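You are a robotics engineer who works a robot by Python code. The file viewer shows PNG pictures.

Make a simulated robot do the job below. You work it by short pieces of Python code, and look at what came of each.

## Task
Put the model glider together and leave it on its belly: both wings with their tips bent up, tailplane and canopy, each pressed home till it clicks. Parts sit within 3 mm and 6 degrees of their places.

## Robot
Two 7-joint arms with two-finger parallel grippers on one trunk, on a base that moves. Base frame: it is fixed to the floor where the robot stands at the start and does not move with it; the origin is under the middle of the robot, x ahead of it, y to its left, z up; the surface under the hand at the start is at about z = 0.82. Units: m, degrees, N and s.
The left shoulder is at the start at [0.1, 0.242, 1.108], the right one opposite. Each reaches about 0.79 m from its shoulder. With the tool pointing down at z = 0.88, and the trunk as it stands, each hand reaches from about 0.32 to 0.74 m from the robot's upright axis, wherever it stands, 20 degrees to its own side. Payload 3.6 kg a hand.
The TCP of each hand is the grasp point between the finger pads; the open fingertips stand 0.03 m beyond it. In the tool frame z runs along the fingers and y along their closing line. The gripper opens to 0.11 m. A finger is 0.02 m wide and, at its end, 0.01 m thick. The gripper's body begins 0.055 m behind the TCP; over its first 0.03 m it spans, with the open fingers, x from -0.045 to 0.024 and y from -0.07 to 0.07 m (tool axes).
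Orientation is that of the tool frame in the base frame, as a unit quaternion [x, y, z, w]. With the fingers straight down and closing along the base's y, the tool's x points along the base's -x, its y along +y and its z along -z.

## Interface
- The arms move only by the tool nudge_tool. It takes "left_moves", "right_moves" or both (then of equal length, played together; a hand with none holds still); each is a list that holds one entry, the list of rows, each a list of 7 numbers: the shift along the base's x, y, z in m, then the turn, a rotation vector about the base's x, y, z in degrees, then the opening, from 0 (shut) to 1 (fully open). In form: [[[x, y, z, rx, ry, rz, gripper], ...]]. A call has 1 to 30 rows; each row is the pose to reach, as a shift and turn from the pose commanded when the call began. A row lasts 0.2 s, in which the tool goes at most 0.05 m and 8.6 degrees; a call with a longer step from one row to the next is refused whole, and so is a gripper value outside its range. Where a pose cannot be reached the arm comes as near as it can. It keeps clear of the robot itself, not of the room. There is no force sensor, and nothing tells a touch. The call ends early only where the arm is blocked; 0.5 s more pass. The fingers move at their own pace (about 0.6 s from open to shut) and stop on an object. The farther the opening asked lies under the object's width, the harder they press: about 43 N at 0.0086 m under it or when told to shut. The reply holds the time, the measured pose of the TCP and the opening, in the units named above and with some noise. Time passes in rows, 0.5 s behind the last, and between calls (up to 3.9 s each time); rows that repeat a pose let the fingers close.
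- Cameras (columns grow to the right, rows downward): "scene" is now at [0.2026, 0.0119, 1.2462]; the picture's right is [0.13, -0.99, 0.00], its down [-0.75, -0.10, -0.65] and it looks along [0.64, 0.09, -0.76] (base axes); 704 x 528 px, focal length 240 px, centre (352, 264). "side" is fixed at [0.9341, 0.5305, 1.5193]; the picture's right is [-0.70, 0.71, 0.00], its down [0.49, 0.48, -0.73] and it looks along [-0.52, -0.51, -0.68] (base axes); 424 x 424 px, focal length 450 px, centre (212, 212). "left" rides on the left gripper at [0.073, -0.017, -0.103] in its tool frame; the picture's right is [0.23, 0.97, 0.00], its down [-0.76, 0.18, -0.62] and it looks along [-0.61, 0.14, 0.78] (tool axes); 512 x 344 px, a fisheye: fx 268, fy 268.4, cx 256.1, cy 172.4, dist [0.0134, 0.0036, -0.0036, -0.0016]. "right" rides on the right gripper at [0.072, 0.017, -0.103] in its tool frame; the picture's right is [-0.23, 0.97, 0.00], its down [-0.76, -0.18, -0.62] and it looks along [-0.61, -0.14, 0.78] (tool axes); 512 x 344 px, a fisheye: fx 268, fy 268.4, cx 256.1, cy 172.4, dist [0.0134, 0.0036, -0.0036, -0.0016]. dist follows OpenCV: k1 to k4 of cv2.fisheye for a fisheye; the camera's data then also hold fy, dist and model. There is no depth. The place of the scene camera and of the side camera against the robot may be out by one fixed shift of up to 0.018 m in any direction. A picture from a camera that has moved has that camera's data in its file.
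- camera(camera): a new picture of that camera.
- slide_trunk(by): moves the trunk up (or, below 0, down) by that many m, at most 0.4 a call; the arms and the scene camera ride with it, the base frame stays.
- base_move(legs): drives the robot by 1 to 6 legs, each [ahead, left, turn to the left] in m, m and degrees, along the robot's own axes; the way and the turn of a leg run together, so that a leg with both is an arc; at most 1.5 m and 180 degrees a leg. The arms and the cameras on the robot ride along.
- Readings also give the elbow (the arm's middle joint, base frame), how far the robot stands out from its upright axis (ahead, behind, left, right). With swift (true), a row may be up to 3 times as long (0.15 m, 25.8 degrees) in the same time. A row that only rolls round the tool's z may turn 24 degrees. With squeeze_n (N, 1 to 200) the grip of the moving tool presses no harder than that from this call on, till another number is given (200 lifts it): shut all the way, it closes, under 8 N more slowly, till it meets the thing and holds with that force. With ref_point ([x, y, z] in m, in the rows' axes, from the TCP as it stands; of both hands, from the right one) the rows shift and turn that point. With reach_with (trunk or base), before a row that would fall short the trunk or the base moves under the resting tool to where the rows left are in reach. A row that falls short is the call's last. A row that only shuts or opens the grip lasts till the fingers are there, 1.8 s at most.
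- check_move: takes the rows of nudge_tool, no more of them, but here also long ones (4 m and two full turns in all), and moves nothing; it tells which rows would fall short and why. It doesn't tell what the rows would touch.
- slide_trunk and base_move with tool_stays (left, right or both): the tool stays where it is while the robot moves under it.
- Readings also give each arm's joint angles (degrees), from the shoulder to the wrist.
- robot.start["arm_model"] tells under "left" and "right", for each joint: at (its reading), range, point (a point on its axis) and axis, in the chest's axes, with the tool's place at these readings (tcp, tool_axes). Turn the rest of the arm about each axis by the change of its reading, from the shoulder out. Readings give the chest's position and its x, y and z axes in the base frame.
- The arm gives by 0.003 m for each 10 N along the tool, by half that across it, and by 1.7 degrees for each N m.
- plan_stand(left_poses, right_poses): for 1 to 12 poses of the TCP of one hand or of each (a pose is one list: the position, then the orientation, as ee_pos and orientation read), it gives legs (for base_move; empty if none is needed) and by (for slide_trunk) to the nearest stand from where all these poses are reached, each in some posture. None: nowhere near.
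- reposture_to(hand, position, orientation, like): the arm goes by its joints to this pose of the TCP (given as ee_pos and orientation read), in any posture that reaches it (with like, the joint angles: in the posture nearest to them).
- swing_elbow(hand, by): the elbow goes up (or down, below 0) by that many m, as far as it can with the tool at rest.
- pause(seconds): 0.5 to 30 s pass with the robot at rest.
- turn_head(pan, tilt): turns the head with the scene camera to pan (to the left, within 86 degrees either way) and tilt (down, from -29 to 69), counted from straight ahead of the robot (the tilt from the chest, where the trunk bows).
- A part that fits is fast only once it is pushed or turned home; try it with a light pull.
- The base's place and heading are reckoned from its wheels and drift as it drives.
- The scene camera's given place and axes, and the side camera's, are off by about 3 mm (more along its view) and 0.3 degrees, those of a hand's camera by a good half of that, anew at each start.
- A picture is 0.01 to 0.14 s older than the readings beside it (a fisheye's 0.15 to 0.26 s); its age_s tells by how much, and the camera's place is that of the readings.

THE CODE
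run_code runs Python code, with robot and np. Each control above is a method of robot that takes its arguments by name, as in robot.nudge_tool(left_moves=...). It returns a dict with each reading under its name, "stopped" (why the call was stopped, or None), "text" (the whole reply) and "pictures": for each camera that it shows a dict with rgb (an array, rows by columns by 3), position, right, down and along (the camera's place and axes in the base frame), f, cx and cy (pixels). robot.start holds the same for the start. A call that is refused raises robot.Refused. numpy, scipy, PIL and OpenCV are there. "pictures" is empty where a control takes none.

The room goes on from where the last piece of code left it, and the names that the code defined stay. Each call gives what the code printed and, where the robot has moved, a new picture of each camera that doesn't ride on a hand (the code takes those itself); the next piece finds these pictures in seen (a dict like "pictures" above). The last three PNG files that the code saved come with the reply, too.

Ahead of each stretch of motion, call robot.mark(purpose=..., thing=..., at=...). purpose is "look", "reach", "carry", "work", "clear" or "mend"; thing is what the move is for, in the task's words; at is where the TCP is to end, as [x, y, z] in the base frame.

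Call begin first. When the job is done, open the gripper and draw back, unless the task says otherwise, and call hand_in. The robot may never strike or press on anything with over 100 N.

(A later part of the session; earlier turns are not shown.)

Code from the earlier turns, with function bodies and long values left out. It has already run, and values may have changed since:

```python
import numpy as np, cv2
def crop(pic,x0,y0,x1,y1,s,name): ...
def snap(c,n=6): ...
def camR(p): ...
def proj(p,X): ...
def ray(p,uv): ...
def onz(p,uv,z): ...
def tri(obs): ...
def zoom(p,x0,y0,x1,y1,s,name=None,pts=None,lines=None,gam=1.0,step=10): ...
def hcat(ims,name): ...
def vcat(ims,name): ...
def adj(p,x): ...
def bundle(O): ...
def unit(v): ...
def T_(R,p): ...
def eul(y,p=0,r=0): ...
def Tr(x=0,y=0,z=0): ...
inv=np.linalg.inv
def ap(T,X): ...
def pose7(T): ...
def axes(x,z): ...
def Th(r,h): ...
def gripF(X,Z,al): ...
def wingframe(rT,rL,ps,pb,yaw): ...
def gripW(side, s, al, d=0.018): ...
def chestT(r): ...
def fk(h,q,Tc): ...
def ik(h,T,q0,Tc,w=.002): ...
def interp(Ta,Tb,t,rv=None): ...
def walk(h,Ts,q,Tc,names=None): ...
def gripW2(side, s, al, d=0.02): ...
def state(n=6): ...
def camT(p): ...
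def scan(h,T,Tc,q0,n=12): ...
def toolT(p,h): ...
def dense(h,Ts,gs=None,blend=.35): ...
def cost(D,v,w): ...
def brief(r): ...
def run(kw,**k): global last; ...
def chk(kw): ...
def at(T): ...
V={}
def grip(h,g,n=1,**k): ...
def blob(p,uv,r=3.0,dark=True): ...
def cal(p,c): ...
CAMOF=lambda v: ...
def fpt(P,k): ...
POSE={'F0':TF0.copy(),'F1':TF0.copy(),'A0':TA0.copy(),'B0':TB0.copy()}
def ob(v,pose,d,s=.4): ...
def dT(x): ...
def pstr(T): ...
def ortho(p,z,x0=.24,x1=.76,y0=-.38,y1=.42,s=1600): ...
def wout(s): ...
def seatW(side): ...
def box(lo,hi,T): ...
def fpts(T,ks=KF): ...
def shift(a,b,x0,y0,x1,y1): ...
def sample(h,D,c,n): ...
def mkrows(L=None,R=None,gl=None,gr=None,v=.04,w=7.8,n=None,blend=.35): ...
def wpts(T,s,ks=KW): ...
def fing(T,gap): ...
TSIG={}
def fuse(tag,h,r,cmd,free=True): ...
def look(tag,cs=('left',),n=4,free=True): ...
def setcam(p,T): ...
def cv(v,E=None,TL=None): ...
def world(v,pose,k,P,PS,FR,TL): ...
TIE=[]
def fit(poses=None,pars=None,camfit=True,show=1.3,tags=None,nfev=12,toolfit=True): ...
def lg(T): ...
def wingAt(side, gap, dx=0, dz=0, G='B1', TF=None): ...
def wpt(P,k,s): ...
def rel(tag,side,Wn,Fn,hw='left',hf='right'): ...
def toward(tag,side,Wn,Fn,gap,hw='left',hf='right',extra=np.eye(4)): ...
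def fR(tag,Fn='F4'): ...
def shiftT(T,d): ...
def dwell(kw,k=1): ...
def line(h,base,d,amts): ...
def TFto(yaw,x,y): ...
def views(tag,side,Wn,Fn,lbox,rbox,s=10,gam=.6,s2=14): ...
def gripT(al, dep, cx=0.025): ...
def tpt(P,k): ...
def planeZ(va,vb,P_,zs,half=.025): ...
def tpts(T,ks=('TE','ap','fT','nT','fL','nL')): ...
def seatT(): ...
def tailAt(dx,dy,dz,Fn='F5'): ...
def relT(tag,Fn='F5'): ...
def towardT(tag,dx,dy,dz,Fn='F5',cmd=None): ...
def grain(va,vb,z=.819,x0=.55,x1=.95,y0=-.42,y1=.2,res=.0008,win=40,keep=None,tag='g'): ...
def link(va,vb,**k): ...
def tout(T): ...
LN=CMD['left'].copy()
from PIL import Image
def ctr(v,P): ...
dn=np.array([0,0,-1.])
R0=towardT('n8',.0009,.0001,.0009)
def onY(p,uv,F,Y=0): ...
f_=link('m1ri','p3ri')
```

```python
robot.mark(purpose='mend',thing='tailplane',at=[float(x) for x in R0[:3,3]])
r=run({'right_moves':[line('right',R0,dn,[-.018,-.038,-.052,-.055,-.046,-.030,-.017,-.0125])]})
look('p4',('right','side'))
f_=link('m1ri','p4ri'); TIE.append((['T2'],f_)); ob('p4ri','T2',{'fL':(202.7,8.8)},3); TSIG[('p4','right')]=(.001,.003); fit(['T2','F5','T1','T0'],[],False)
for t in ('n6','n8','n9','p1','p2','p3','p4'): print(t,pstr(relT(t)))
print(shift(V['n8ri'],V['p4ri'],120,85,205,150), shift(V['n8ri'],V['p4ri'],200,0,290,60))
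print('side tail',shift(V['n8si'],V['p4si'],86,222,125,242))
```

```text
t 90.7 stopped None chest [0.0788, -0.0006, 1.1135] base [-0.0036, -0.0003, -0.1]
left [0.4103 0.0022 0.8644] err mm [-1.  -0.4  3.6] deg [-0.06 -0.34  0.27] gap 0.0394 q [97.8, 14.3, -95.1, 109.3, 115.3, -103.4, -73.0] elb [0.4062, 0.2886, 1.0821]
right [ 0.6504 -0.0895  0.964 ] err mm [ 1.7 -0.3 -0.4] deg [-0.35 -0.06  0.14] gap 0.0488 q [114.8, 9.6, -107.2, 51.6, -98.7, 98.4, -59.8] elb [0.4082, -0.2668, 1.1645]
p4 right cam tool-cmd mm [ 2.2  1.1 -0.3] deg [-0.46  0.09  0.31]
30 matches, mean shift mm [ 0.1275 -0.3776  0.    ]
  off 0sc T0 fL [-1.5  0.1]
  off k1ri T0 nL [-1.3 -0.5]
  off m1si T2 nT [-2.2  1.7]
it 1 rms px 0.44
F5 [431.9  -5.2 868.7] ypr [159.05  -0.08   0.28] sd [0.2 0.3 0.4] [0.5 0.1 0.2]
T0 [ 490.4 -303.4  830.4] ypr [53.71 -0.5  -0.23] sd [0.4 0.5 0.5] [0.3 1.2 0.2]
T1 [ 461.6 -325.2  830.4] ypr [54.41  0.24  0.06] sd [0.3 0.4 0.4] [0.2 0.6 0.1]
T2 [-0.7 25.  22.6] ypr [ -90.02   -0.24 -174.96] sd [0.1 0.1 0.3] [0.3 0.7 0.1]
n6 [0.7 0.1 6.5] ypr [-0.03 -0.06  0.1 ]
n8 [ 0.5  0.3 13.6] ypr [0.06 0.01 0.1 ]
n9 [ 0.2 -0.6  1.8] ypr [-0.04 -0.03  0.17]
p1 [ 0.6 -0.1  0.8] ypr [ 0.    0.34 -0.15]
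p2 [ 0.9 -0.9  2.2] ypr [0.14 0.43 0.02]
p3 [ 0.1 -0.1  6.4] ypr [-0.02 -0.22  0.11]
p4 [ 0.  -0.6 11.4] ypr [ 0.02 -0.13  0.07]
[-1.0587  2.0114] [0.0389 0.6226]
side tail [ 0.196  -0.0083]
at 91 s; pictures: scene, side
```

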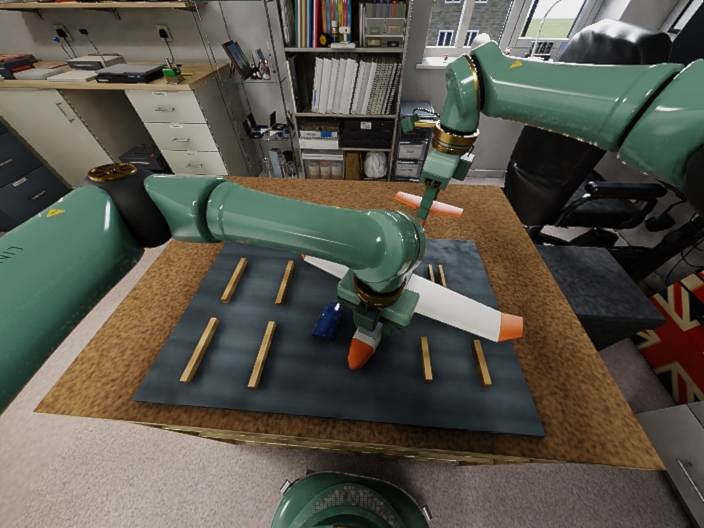

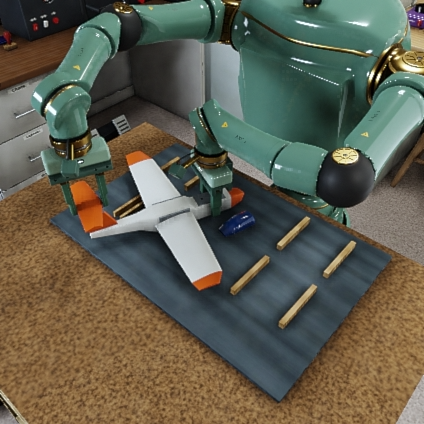

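```python
Rn=towardT('p4',.0006,-.0002,.0009); print(pstr(R0),pstr(Rn))
R0=R0.copy(); R0[:2,3]=.5*R0[:2,3]+.5*Rn[:2,3]
robot.mark(purpose='mend',thing='tailplane',at=[float(x) for x in R0[:3,3]])
r=run({'right_moves':[line('right',R0,dn,[-.0115,-.008,-.004,-.001])]})
look('p5',('right','side'),free=False)
f_=link('m1ri','p5ri'); TIE.append((['T2'],f_)); ob('p5ri','T2',{'fL':(202.7,8.8)},3); TSIG[('p5','right')]=(.001,.003); fit(['T2','F5','T1','T0'],[],False)
for t in ('n9','p1','p2','p4','p5'): print(t,pstr(relT(t)))
print(shift(V['n9ri'],V['p5ri'],120,85,205,150), shift(V['n9ri'],V['p5ri'],200,0,290,60))
```

```text
[648.7 -89.2 951.9] ypr [  68.86   -4.95 -179.54] [647.9 -89.4 953.8] ypr [  68.85   -5.02 -179.67]
t 91.7 stopped None chest [0.0786, -0.0005, 1.1136] base [-0.0036, -0.0003, -0.1]
left [0.4102 0.0022 0.8644] err mm [-1.1 -0.4  3.6] deg [-0.06 -0.34  0.27] gap 0.0394 q [97.8, 14.3, -95.1, 109.2, 115.3, -103.4, -73.0] elb [0.4062, 0.2886, 1.0821]
right [ 0.6501 -0.0899  0.9542] err mm [ 1.8 -0.6  1.3] deg [-0.28 -0.15  0.14] gap 0.0488 q [113.8, 10.3, -107.1, 53.1, -99.1, 96.6, -58.3] elb [0.4065, -0.268, 1.1574]
p5 right cam tool-cmd mm [1.  0.2 0.6] deg [-0.29 -0.18  0.23]
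29 matches, mean shift mm [0.773 0.363 0.   ]
  off 0sc T0 fL [-1.5  0.1]
  off k1ri T0 nL [-1.3 -0.5]
  off m1si T2 nT [-2.2  1.7]
it 1 rms px 0.43
F5 [431.9  -5.2 868.7] ypr [159.05  -0.08   0.29] sd [0.2 0.3 0.4] [0.5 0.1 0.2]
T0 [ 490.4 -303.4  830.4] ypr [53.71 -0.5  -0.23] sd [0.4 0.5 0.5] [0.3 1.2 0.2]
T1 [ 461.6 -325.2  830.4] ypr [54.41  0.24  0.06] sd [0.3 0.4 0.4] [0.2 0.6 0.1]
T2 [-0.7 25.  22.6] ypr [ -90.02   -0.23 -174.96] sd [0.1 0.1 0.3] [0.3 0.7 0.1]
n9 [ 0.2 -0.6  1.8] ypr [-0.05 -0.03  0.16]
p1 [ 0.6 -0.   0.8] ypr [-0.    0.34 -0.16]
p2 [ 0.9 -0.9  2.2] ypr [0.14 0.43 0.01]
p4 [ 0.  -0.6 11.4] ypr [ 0.02 -0.13  0.06]
p5 [0.5 0.3 1.8] ypr [0.02 0.01 0.07]
[-0.3034 -0.9627] [-0.0942 -0.5231]
at 92 s; pictures: scene, side
```

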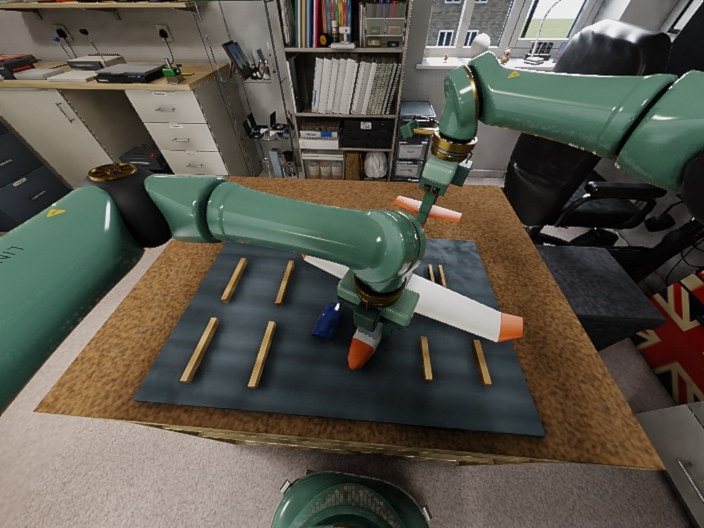

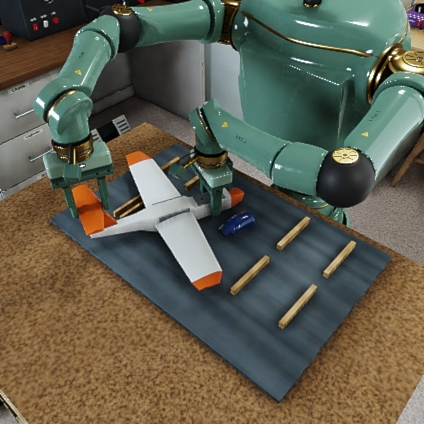

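```python
robot.mark(purpose='work',thing='tailplane',at=[float(x) for x in R0[:3,3]])
r=run({'right_moves':[line('right',R0,dn,[.002,.007,.011,.012])],'left_moves':[line('left',LN,dn,[.007,.010,.013,.013])]})
look('p6',('right','side'),free=False)
f_=link('m1ri','p6ri'); TIE.append((['T2'],f_)); ob('p6ri','T2',{'fL':(202.7,8.8)},3); TSIG[('p6','right')]=(.001,.003); fit(['T2','F5','T1','T0'],[],False)
for t in ('n5','p1','p5','p6'): print(t,pstr(relT(t)))
print(shift(V['p1ri'],V['p6ri'],120,85,205,150), shift(V['p1ri'],V['p6ri'],200,0,290,60))
print(shift(V['p5ri'],V['p6ri'],120,85,205,150), shift(V['p5ri'],V['p6ri'],200,0,290,60))
print('side tail',shift(V['p1si'],V['p6si'],86,222,125,242),shift(V['p5si'],V['p6si'],86,222,125,242))
```

```text
t 92.6 stopped None chest [0.0759, 0.0011, 1.1151] base [-0.0035, -0.0003, -0.1]
left [0.4102 0.0022 0.8643] err mm [-1.1 -0.4 11.5] deg [ 0.07 -0.25  0.15] gap 0.0394 q [97.5, 14.1, -95.1, 108.5, 115.3, -103.4, -73.5] elb [0.4062, 0.2878, 1.0821]
right [ 0.6499 -0.09    0.9537] err mm [ 1.6 -0.7 13.8] deg [-0.09 -0.44  0.13] gap 0.0488 q [113.4, 10.1, -107.1, 52.4, -99.1, 96.4, -58.6] elb [0.4082, -0.2698, 1.1581]
p6 right cam tool-cmd mm [ 0.3  0.5 13. ] deg [-0.24 -0.43  0.16]
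29 matches, mean shift mm [0.5739 0.1792 0.    ]
  off 0sc T0 fL [-1.5  0.1]
  off k1ri T0 nL [-1.3 -0.5]
  off m1si T2 nT [-2.2  1.7]
it 1 rms px 0.43
F5 [431.9  -5.2 868.7] ypr [159.06  -0.08   0.29] sd [0.2 0.3 0.4] [0.5 0.1 0.2]
T0 [ 490.4 -303.4  830.4] ypr [53.71 -0.5  -0.23] sd [0.4 0.5 0.5] [0.3 1.2 0.2]
T1 [ 461.6 -325.2  830.4] ypr [54.41  0.24  0.06] sd [0.3 0.4 0.4] [0.2 0.6 0.1]
T2 [-0.7 25.  22.6] ypr [ -90.02   -0.23 -174.96] sd [0.1 0.1 0.3] [0.3 0.7 0.1]
n5 [0.7 0.1 0.8] ypr [-0.05  0.33 -0.25]
p1 [ 0.6 -0.   0.8] ypr [-0.    0.34 -0.16]
p5 [0.4 0.3 1.8] ypr [0.02 0.01 0.07]
p6 [0.8 0.1 0.9] ypr [-0.05  0.3  -0.18]
[ 0.0037 -0.1324] [ 0.0075 -0.1863]
[-0.2078  1.2972] [0.0307 0.2395]
side tail [ 0.3376 -0.1348] [0.0395 0.0375]
at 93 s; pictures: scene, side
```

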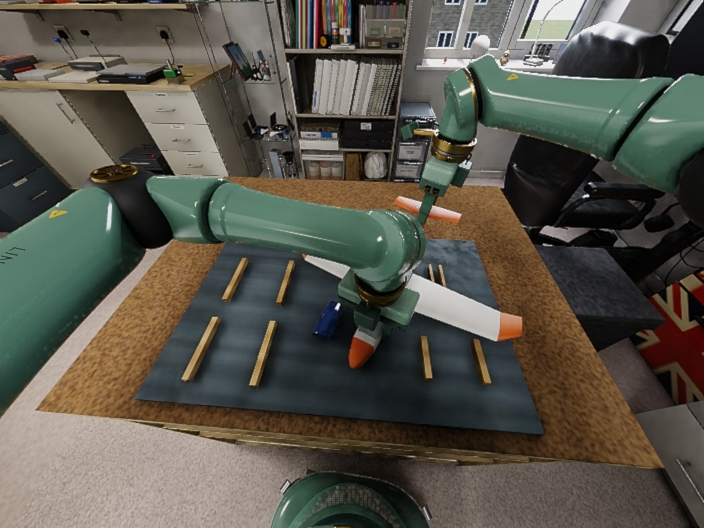

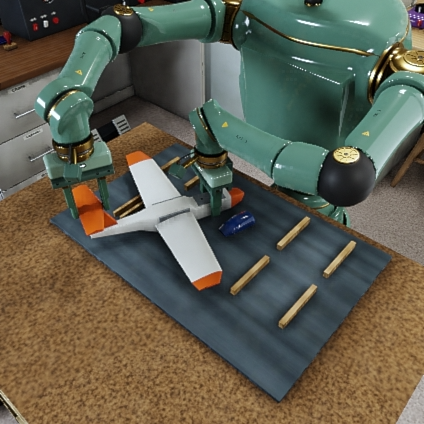

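```python
robot.mark(purpose='work',thing='tailplane',at=[float(x) for x in R0[:3,3]+[0,0,.0035]])
r=run({'right_moves':[line('right',R0,dn,[.006,0.001,-.0025,-.0037])],'left_moves':[line('left',LN,dn,[.009,.006,.005,.005])]})
look('p7',('right','side'),free=False)
f_=link('m1ri','p7ri'); TIE.append((['T2'],f_)); ob('p7ri','T2',{'fL':(202.7,8.8)},3); TSIG[('p7','right')]=(.001,.003); fit(['T2','F5','T1','T0'],[],False)
for t in ('p1','p2','p3','p5','p6','p7'): print(t,pstr(relT(t)))
print(shift(V['p6ri'],V['p7ri'],120,85,205,150), shift(V['p6ri'],V['p7ri'],200,0,290,60))
print('side tail',shift(V['p6si'],V['p7si'],86,222,125,242))
```

```text
t 93.8 stopped None chest [0.0804, -0.0002, 1.1122] base [-0.0037, -0.0003, -0.1]
left [0.4102 0.0023 0.8645] err mm [-1.1 -0.3  3.7] deg [-0.2  -0.43  0.13] gap 0.0394 q [97.9, 14.4, -95.1, 109.4, 115.1, -103.3, -72.9] elb [0.4081, 0.2901, 1.0793]
right [ 0.6489 -0.0893  0.9533] err mm [ 0.6 -0.  -2.3] deg [-0.6  -0.51  0.22] gap 0.0488 q [114.0, 10.3, -107.2, 53.4, -99.2, 96.5, -58.0] elb [0.4063, -0.2708, 1.1652]
p7 right cam tool-cmd mm [ 1.1  0.7 -0.5] deg [-0.57 -0.41  0.27]
29 matches, mean shift mm [ 1.6211 -0.7772  0.    ]
  off 0sc T0 fL [-1.5  0.1]
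  off k1ri T0 nL [-1.3 -0.5]
  off m1si T2 nT [-2.2  1.7]
it 1 rms px 0.43
F5 [432.   -5.2 868.7] ypr [159.06  -0.07   0.29] sd [0.2 0.3 0.4] [0.5 0.1 0.2]
T0 [ 490.4 -303.4  830.4] ypr [53.71 -0.5  -0.23] sd [0.4 0.5 0.5] [0.3 1.2 0.2]
T1 [ 461.6 -325.2  830.4] ypr [54.41  0.24  0.06] sd [0.3 0.4 0.4] [0.2 0.6 0.1]
T2 [-0.7 25.  22.6] ypr [ -90.02   -0.23 -174.96] sd [0.1 0.1 0.3] [0.3 0.7 0.1]
p1 [ 0.5 -0.   0.8] ypr [ 0.    0.35 -0.16]
p2 [ 0.9 -0.9  2.2] ypr [0.14 0.43 0.02]
p3 [ 0.1 -0.1  6.4] ypr [-0.02 -0.22  0.11]
p5 [0.4 0.3 1.8] ypr [0.02 0.01 0.07]
p6 [0.8 0.1 1. ] ypr [-0.05  0.3  -0.18]
p7 [0.9 0.1 1.1] ypr [-0.02  0.34  0.08]
[ 0.035  -0.2904] [-0.1427 -0.3378]
side tail [ 0.1906 -0.2819]
at 94 s; pictures: scene, side
```

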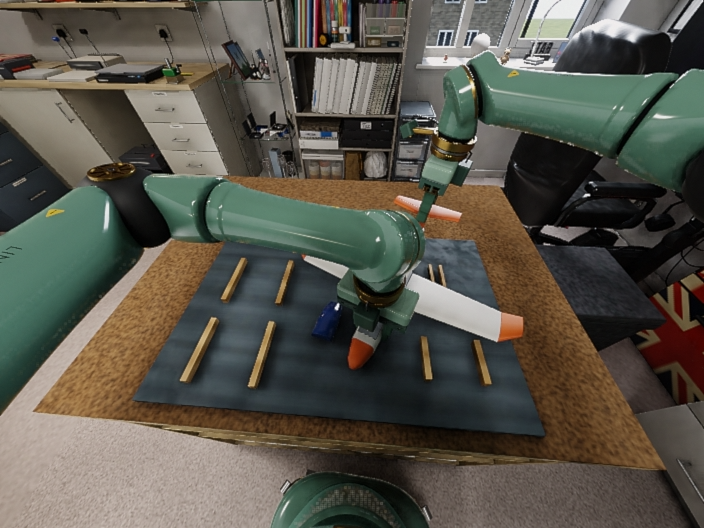

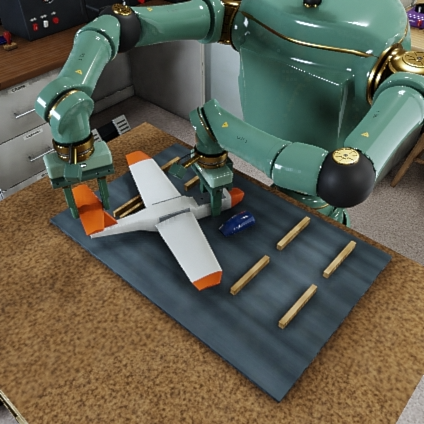

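```python
Pc=np.array([.418,.083,.84])
L_=[]
for k in V:
    try:
        p=cv(k); u=proj(p,Pc)[0]; d=np.array(p['position'])-Pc
        H,W=p['rgb'].shape[:2]
        if 10<u[0]<W-10 and 10<u[1]<H-10 and np.dot(-d,p['along'])>0:
            a=p['rgb'][int(u[1])-3:int(u[1])+4,int(u[0])-3:int(u[0])+4].reshape(-1,3).mean(0)
            L_.append((round(np.degrees(np.arcsin(d[2]/np.linalg.norm(d)))),round(np.degrees(np.arctan2(d[1],d[0]))),round(np.linalg.norm(d),2),k,np.round(u).tolist(),np.round(a).tolist()))
    except Exception as e: pass
for l in sorted(L_):
    if l[3][-2:] in('le','ri'): print(l)
print(last['text'][:2500])
```

```text
(19, -77, np.float64(0.48), 'k3ri', [127.0, 313.0], [170.0, 185.0, 170.0])
(21, -73, np.float64(0.46), 'k1ri', [149.0, 323.0], [169.0, 184.0, 168.0])
(25, -30, np.float64(0.29), 'i2le', [274.0, 228.0], [55.0, 87.0, 81.0])
(25, -30, np.float64(0.29), 'i3le', [275.0, 229.0], [57.0, 90.0, 84.0])
(26, -29, np.float64(0.28), 'i4le', [280.0, 224.0], [58.0, 92.0, 85.0])
(27, -29, np.float64(0.27), 'i6le', [281.0, 221.0], [58.0, 92.0, 85.0])
(27, -29, np.float64(0.27), 'i7le', [281.0, 222.0], [57.0, 90.0, 84.0])
(28, -28, np.float64(0.27), 'i5le', [281.0, 219.0], [61.0, 95.0, 88.0])
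(28, 74, np.float64(0.23), 'j2le', [132.0, 187.0], [38.0, 49.0, 38.0])
(36, 74, np.float64(0.25), 'j1le', [146.0, 150.0], [53.0, 82.0, 82.0])
(37, -24, np.float64(0.37), 'n2ri', [11.0, 100.0], [15.0, 27.0, 61.0])
(37, -24, np.float64(0.37), 'n5ri', [11.0, 100.0], [17.0, 28.0, 62.0])
(37, -24, np.float64(0.37), 'n9ri', [13.0, 99.0], [17.0, 28.0, 63.0])
(37, -24, np.float64(0.37), 'p1ri', [11.0, 100.0], [16.0, 27.0, 61.0])
(37, -24, np.float64(0.37), 'p2ri', [12.0, 100.0], [15.0, 27.0, 61.0])
(37, -24, np.float64(0.37), 'p3ri', [16.0, 97.0], [18.0, 29.0, 63.0])
(37, -24, np.float64(0.37), 'p5ri', [13.0, 99.0], [16.0, 27.0, 61.0])
(37, -24, np.float64(0.37), 'p6ri', [12.0, 100.0], [16.0, 28.0, 63.0])
(37, -24, np.float64(0.37), 'p7ri', [11.0, 100.0], [15.0, 26.0, 60.0])
(38, -24, np.float64(0.37), 'm4ri', [15.0, 97.0], [161.0, 174.0, 159.0])
(38, -24, np.float64(0.37), 'n3ri', [16.0, 97.0], [17.0, 28.0, 62.0])
(38, -24, np.float64(0.37), 'n6ri', [15.0, 97.0], [17.0, 29.0, 65.0])
(38, -24, np.float64(0.38), 'm2ri', [18.0, 96.0], [162.0, 173.0, 159.0])
(38, -24, np.float64(0.38), 'm3ri', [19.0, 95.0], [170.0, 181.0, 166.0])
(38, -24, np.float64(0.38), 'n8ri', [19.0, 95.0], [15.0, 27.0, 62.0])
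(38, -24, np.float64(0.38), 'p4ri', [18.0, 96.0], [16.0, 28.0, 62.0])
(39, -24, np.float64(0.38), 'n4ri', [20.0, 95.0], [15.0, 28.0, 65.0])
(42, 20, np.float64(0.18), 'j3le', [69.0, 66.0], [25.0, 37.0, 79.0])
(43, -24, np.float64(0.41), 'n7ri', [40.0, 84.0], [13.0, 27.0, 64.0])
(44, -29, np.float64(0.36), 'm1ri', [36.0, 67.0], [62.0, 73.0, 56.0])
(44, 30, np.float64(0.31), 'f1le', [19.0, 33.0], [28.0, 45.0, 96.0])
(45, 13, np.float64(0.17), 'k2le', [63.0, 34.0], [26.0, 40.0, 87.0])
(45, 15, np.float64(0.18), 'j4le', [66.0, 41.0], [27.0, 41.0, 86.0])
(46, 10, np.float64(0.17), 'j5le', [61.0, 28.0], [28.0, 43.0, 92.0])
(46, 12, np.float64(0.17), 'm1le', [63.0, 33.0], [28.0, 44.0, 93.0])
(46, 12, np.float64(0.17), 'm2le', [63.0, 33.0], [27.0, 42.0, 90.0])
(46, 12, np.float64(0.17), 'm3le', [63.0, 33.0], [27.0, 42.0, 91.0])
(46, 12, np.float64(0.17), 'm4le', [63.0, 33.0], [29.0, 46.0, 96.0])
(46, 13, np.float64(0.17), 'j6le', [64.0, 34.0], [27.0, 41.0, 87.0])
(46, 13, np.float64(0.17), 'k1le', [64.0, 33.0], [25.0, 40.0, 84.0])
(47, 20, np.float64(0.19), 'g2le', [108.0, 170.0], [17.0, 21.0, 34.0])
(48, 19, np.float64(0.19), 'g1le', [111.0, 163.0], [20.0, 23.0, 36.0])
(49, -54, np.float64(0.17), 'n1le', [123.0, 142.0], [7.0, 19.0, 51.0])
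(49, -54, np.float64(0.17), 'n2le', [123.0, 141.0], [7.0, 20.0, 54.0])
(49, -54, np.float64(0.17), 'n5le', [123.0, 142.0], [7.0, 20.0, 54.0])
(54, -60, np.float64(0.18), 'h2ri', [119.0, 125.0], [27.0, 31.0, 48.0])
(54, -60, np.float64(0.18), 'h3ri', [119.0, 125.0], [27.0, 30.0, 48.0])
(54, -60, np.float64(0.18), 'i2ri', [118.0, 124.0], [26.0, 28.0, 43.0])
(54, -60, np.float64(0.18), 'i3ri', [119.0, 125.0], [25.0, 27.0, 41.0])
(54, -60, np.float64(0.18), 'i4ri', [120.0, 124.0], [26.0, 29.0, 44.0])
(54, -60, np.float64(0.18), 'i6ri', [119.0, 125.0], [25.0, 28.0, 43.0])
(54, -60, np.float64(0.19), 'h1ri', [119.0, 124.0], [26.0, 30.0, 48.0])
(54, -60, np.float64(0.19), 'i7ri', [118.0, 126.0], [24.0, 27.0, 42.0])
(55, -90, np.float64(0.18), 'j5ri', [150.0, 223.0], [44.0, 50.0, 51.0])
(55, -60, np.float64(0.18), 'i5ri', [122.0, 121.0], [26.0, 28.0, 42.0])
(56, -89, np.float64(0.18), 'j1ri', [154.0, 222.0], [74.0, 72.0, 54.0])
(56, -89, np.float64(0.18), 'j2ri', [154.0, 221.0], [70.0, 70.0, 57.0])
(56, -89, np.float64(0.18), 'j3ri', [154.0, 221.0], [67.0, 62.0, 42.0])
(56, -89, np.float64(0.18), 'j4ri', [154.0, 220.0], [72.0, 62.0, 41.0])
(56, -89, np.float64(0.18), 'j6ri', [156.0, 219.0], [72.0, 54.0, 34.0])
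(61, -81, np.float64(0.27), 'g2ri', [160.0, 76.0], [15.0, 18.0, 30.0])
(61, -80, np.float64(0.27), 'g1ri', [160.0, 76.0], [13.0, 16.0, 25.0])
(68, 115, np.float64(0.39), '0le', [148.0, 20.0], [25.0, 40.0, 87.0])
time_s: 93.8
left_ee_pos: [0.4102, 0.0023, 0.8645]
left_orientation: [0.983, -0.181, 0.004, 0.001]
left_finger_gap: 0.0394
left_joint angles: [97.9, 14.4, -95.1, 109.4, 115.1, -103.3, -72.9]
left_elbow: [0.4081, 0.2901, 1.0793]
right_ee_pos: [0.6489, -0.0893, 0.9533]
right_orientation: [0.823, 0.567, 0.034, -0.021]
right_finger_gap: 0.0488
right_joint angles: [114.0, 10.3, -107.2, 53.4, -99.2, 96.5, -58.0]
right_elbow: [0.4063, -0.2708, 1.1652]
left joints allow a turn about the tool's z of: [120.0, -300.0]
right joints allow a turn about the tool's z of: [230.0, -110.0]
trunk travel left (down, up): [-0.226, 0.537]
robot x, y, heading: [-0.0037, -0.0003, -0.1]
stands out: [0.712, 0.279, 0.345, 0.346]
chest position: [0.0804, -0.0002, 1.1122]
chest axes: [[0.9751, -0.0001, -0.2216], [0.0001, 1.0, 0.0], [0.2216, 0.0, 0.9751]]
head pan, tilt: [7.6, 49.4]
at 94 s; pictures: none, as the robot has not moved
```

```python
ims=[]
for k in ('j3le','k2le','n5le','i7ri','g2ri','g1le'):
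    p=cv(k); u=proj(p,Pc)[0]; x0=max(0,int(u[0])-60); y0=max(0,int(u[1])-65)
    ims.append(zoom(p,x0,y0,x0+120,y0+130,5,None,gam=.55,step=20))
W=Image.new('RGB',(1800,1300))
for i,m in enumerate(ims): W.paste(m,((i%3)*600,(i//3)*650))
W.save('a.png')
look('p8',('scene','side','left'),free=False)
ims=[]
for k in ('0sc','p8sc','0si','p8si'):
    p=cv(k); u=proj(p,Pc)[0]; x0=max(0,int(u[0])-30); y0=max(0,int(u[1])-30)
    ims.append(zoom(p,x0,y0,x0+60,y0+60,10,None,gam=.55,step=10))
W=Image.new('RGB',(1200,1200))
for i,m in enumerate(ims): W.paste(m,((i%2)*600,(i//2)*600))
W.save('b.png')
```

```text
p8 left cam tool-cmd mm [-1.8 -0.7  4.3] deg [-0.16 -0.48  0.06]
at 94 s; pictures: a.png, b.png
```

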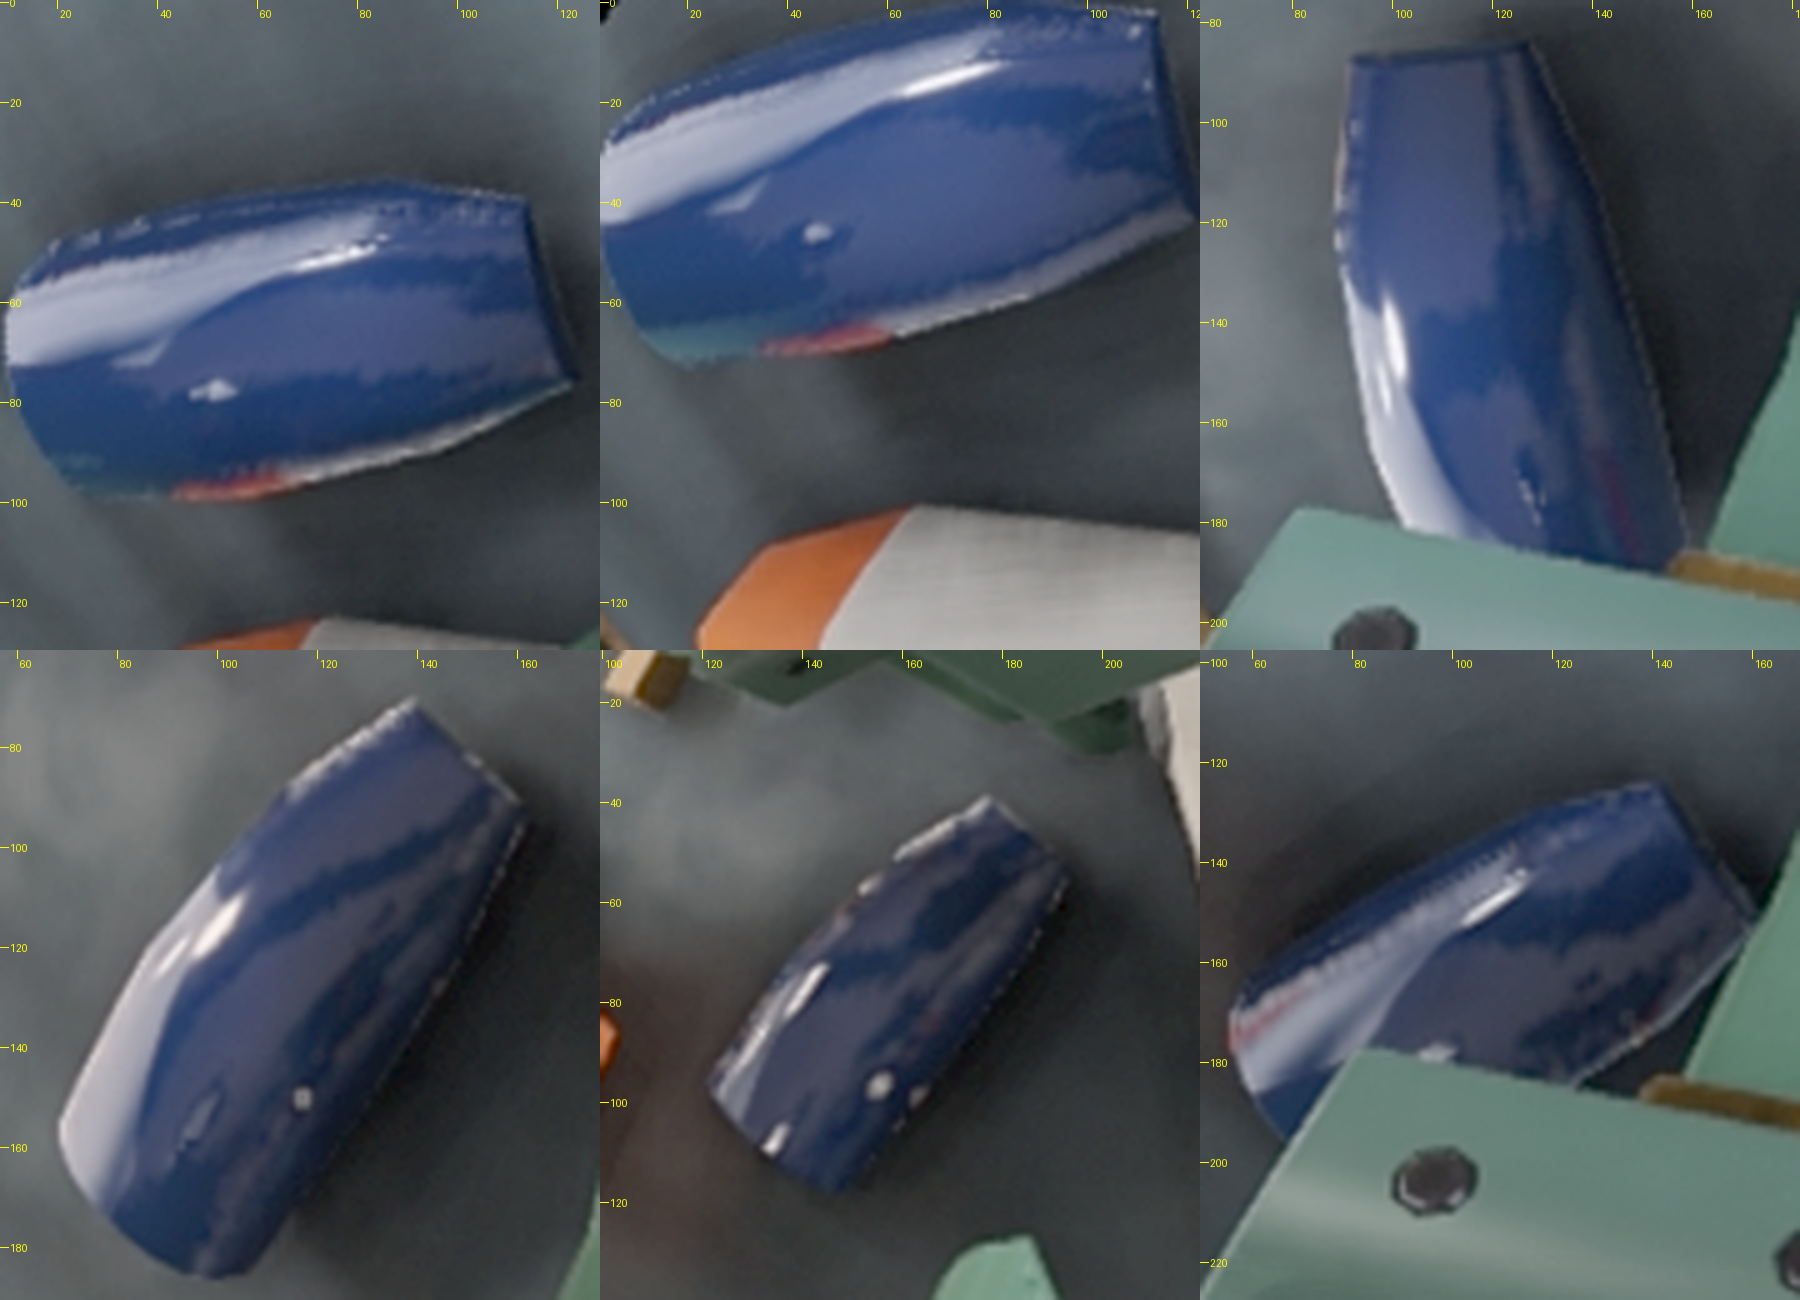

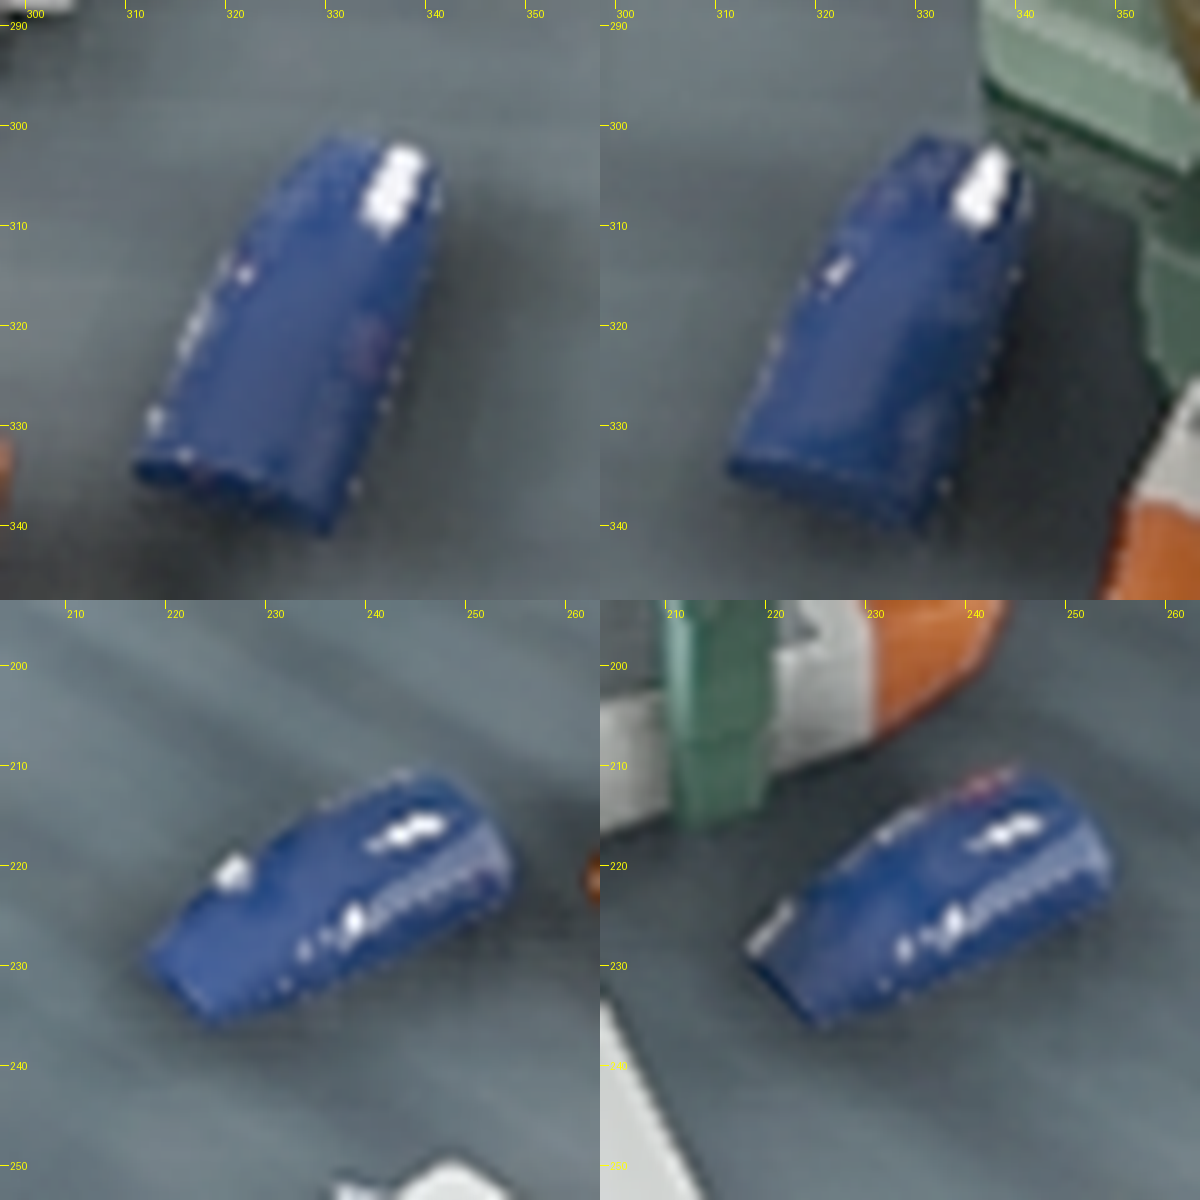

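```python
C={'FL':{'j3le':(113.7,40.5),'k2le':(113.5,1.9),'n5le':(93.1,88.1),'i7ri':(140.5,70.1),'g2ri':(177.1,39.7),'g1le':(140.9,124.1)},
'FR':{'j3le':(123.3,76.5),'k2le':(121.1,42.3),'n5le':(128.3,84.9),'i7ri':(163.3,92.9),'g2ri':(193.7,55.7),'g1le':(161.9,151.1)},
'RR':{'i7ri':(105.5,185.5),'g2ri':(149.1,118.9),'0sc':(330.3,341.1)},
'RL':{'g2ri':(120.7,97.5),'0sc':(310.8,334.1)}}
from scipy.optimize import least_squares
CP={}
for k,o in C.items():
    f=lambda X:np.concatenate([proj(cv(v),X)[0]-uv for v,uv in o.items()])
    s=least_squares(f,Pc); CP[k]=s.x; print(k,np.round(s.x*1000,1),np.round(s.fun,1))
```

```text
FL [456.   88.8 838.7] [ 0.  -1.  -1.1 -0.2 -0.3 -1.8 -0.9  1.   0.3  0.   1.1  1.2]
FR [451.5  65.6 838.5] [ 0.6 -1.4  0.5 -0.2  0.4 -0.9 -1.2  1.2 -0.4 -1.5 -0.1  2.2]
RR [376.6  72.1 839.3] [ 0.8  0.5 -1.2 -1.   0.4  0.3]
RL [380.2 106.  849.4] [-0.2 -0.3  0.5  0.5]
at 94 s; pictures: none, as the robot has not moved
```

```python
F=POSE['F5']; Ps=ap(F,np.array([.018,0,0]))
L_=[]
for k in V:
    if k[-2:] not in('le','ri'): continue
    p=cv(k); u=proj(p,Ps)[0]; d=ap(inv(F),np.array(p['position']))-[.018,0,0]
    H,W=p['rgb'].shape[:2]
    if 10<u[0]<W-10 and 10<u[1]<H-10 and np.dot(Ps-p['position'],p['along'])>0 and k[0] in 'fghijkmn':
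        L_.append((k,round(np.degrees(np.arcsin(d[2]/np.linalg.norm(d)))),round(np.degrees(np.arctan2(d[1],d[0]))),round(float(np.linalg.norm(d)),2),np.round(u).tolist()))
print(L_)
print({k:pstr(POSE[k]) for k in POSE if k[0]=='F'})
ims=[]
for k in ('k2le','m1le','k2ri','n5le'):
    p=cv(k); u=proj(p,Ps)[0]; x0=max(0,int(u[0])-70); y0=max(0,int(u[1])-60)
    pl=ap(F,np.array([[-.0148,.0168,0],[.0505,.0168,0],[.0505,-.0168,0],[-.0148,-.0168,0],[-.0148,.0168,0]]))
    ims.append(zoom(p,x0,y0,min(512,x0+140),min(344,y0+120),6,None,gam=.8,step=20,pts=pl))
W=Image.new('RGB',(1680,1440))
for i,m in enumerate(ims): W.paste(m,((i%2)*840,(i//2)*720))
W.save('a.png')
```

```text
Traceback (most recent call last):
  File "code91", line 6, in <module>
    p=cv(k); u=proj(p,Ps)[0]; d=ap(inv(F),np.array(p['position']))-[.018,0,0]
  File "code32", line 32, in cv
    return setcam(V[v],TL[(v[:-2],c)]@MNT[c]@dT(E[c]))
                       ~~^^^^^^^^^^^^
KeyError: ('g3', 'left')
at 94 s; pictures: none, as the robot has not moved
```

```python
L_=[]
for k in V:
    if k[-2:] not in('le','ri'): continue
    try: p=cv(k)
    except KeyError: continue
    u=proj(p,Ps)[0]; d=ap(inv(F),np.array(p['position']))-[.018,0,0]
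    H,W=p['rgb'].shape[:2]
    if 10<u[0]<W-10 and 10<u[1]<H-10 and np.dot(Ps-p['position'],p['along'])>0 and k[0] in 'fghijkmn':
        L_.append((k,round(np.degrees(np.arcsin(d[2]/np.linalg.norm(d)))),round(np.degrees(np.arctan2(d[1],d[0]))),round(float(np.linalg.norm(d)),2),np.round(u).tolist()))
print(L_)
print({k:pstr(POSE[k]) for k in POSE if k[0]=='F'})
ims=[]
for k in ('k2le','m1le','m2ri','n5le'):
    p=cv(k); u=proj(p,Ps)[0]; x0=max(0,int(u[0])-70); y0=max(0,int(u[1])-60)
    pl=ap(F,np.array([[-.0148,.0168,0],[.0505,.0168,0],[.0505,-.0168,0],[-.0148,-.0168,0],[-.0148,.0168,0]]))
    ims.append(zoom(p,x0,y0,min(512,x0+140),min(344,y0+120),6,None,gam=.8,step=20,pts=pl))
W=Image.new('RGB',(1680,1440))
for i,m in enumerate(ims): W.paste(m,((i%2)*840,(i//2)*720))
W.save('a.png')
```

```text
[('g1le', 33, -114, 0.21, [184.0, 256.0]), ('g1ri', 76, 138, 0.21, [219.0, 122.0]), ('g2le', 32, -113, 0.21, [184.0, 264.0]), ('g2ri', 76, 137, 0.21, [219.0, 122.0]), ('h1ri', 65, -172, 0.13, [201.0, 215.0]), ('h2ri', 65, -171, 0.13, [201.0, 217.0]), ('h3ri', 65, -171, 0.13, [201.0, 216.0]), ('i2le', 22, -172, 0.26, [351.0, 239.0]), ('i2ri', 65, -172, 0.13, [201.0, 216.0]), ('i3le', 22, -171, 0.25, [355.0, 240.0]), ('i3ri', 65, -171, 0.13, [202.0, 217.0]), ('i4le', 23, -169, 0.24, [363.0, 234.0]), ('i4ri', 65, -171, 0.13, [202.0, 216.0]), ('i5le', 24, -167, 0.23, [368.0, 229.0]), ('i5ri', 65, -170, 0.13, [205.0, 214.0]), ('i6le', 24, -168, 0.24, [366.0, 231.0]), ('i6ri', 64, -171, 0.13, [201.0, 217.0]), ('i7le', 23, -169, 0.24, [365.0, 233.0]), ('i7ri', 64, -172, 0.13, [200.0, 216.0]), ('j1le', 23, -81, 0.31, [141.0, 216.0]), ('j1ri', 80, 124, 0.12, [256.0, 166.0]), ('j2le', 16, -81, 0.29, [132.0, 249.0]), ('j2ri', 80, 123, 0.12, [256.0, 165.0]), ('j3le', 27, -114, 0.2, [110.0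, 183.0]), ('j3ri', 80, 123, 0.12, [256.0, 165.0]), ('j4le', 30, -116, 0.19, [106.0, 168.0]), ('j4ri', 80, 122, 0.12, [256.0, 164.0]), ('j5le', 32, -119, 0.18, [102.0, 161.0]), ('j5ri', 79, 116, 0.12, [249.0, 165.0]), ('j6le', 30, -117, 0.19, [104.0, 164.0]), ('j6ri', 81, 124, 0.12, [259.0, 163.0]), ('k1le', 31, -117, 0.19, [104.0, 164.0]), ('k1ri', 21, 132, 0.38, [168.0, 328.0]), ('k2le', 30, -117, 0.19, [104.0, 165.0]), ('k3ri', 19, 127, 0.4, [141.0, 318.0]), ('m1ri', 43, -170, 0.32, [62.0, 129.0]), ('m1le', 31, -117, 0.19, [103.0, 164.0]), ('m2ri', 37, -168, 0.35, [43.0, 155.0]), ('m2le', 31, -117, 0.19, [103.0, 164.0]), ('m3ri', 37, -168, 0.35, [43.0, 156.0]), ('m3le', 31, -117, 0.19, [103.0, 164.0]), ('m4ri', 36, -167, 0.34, [40.0, 159.0]), ('m4le', 30, -117, 0.19, [103.0, 164.0]), ('n1le', 55, -167, 0.12, [256.0, 156.0]), ('n2ri', 35, -167, 0.34, [37.0, 163.0]), ('n2le', 55, -168, 0.12, [256.0, 155.0]), ('n3ri', 36, -167, 0.34, [41.0, 159.0]), ('n4ri', 37, -167, 0.34, [45.0, 156.0]), ('n5ri', 35, -167, 0.34, [37.0, 163.0]), ('n5le', 56, -167, 0.12, [256.0, 155.0]), ('n6ri', 36, -167, 0.34, [41.0, 159.0]), ('n7ri', 42, -167, 0.37, [64.0, 138.0]), ('n8ri', 37, -167, 0.34, [44.0, 156.0]), ('n9ri', 35, -167, 0.34, [38.0, 162.0])]
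{'F0': '[685.5  77.7 866.1] ypr [-69.76   2.75  -9.66]', 'F1': '[684.   77.6 867.1] ypr [-69.53   2.    -7.47]', 'F2': '[465.4   6.  873.3] ypr [-134.95   -0.12   -0.07]', 'F3': '[464.5   6.  868.7] ypr [-135.14   -0.15    0.02]', 'F4': '[15.1  0.   4.6] ypr [-179.61   30.81 -179.78]', 'F5': '[432.   -5.2 868.7] ypr [159.06  -0.07   0.29]', 'F6': '[431.8  -5.2 868.7] ypr [159.03  -0.1    0.29]'}
at 94 s; pictures: a.png
```

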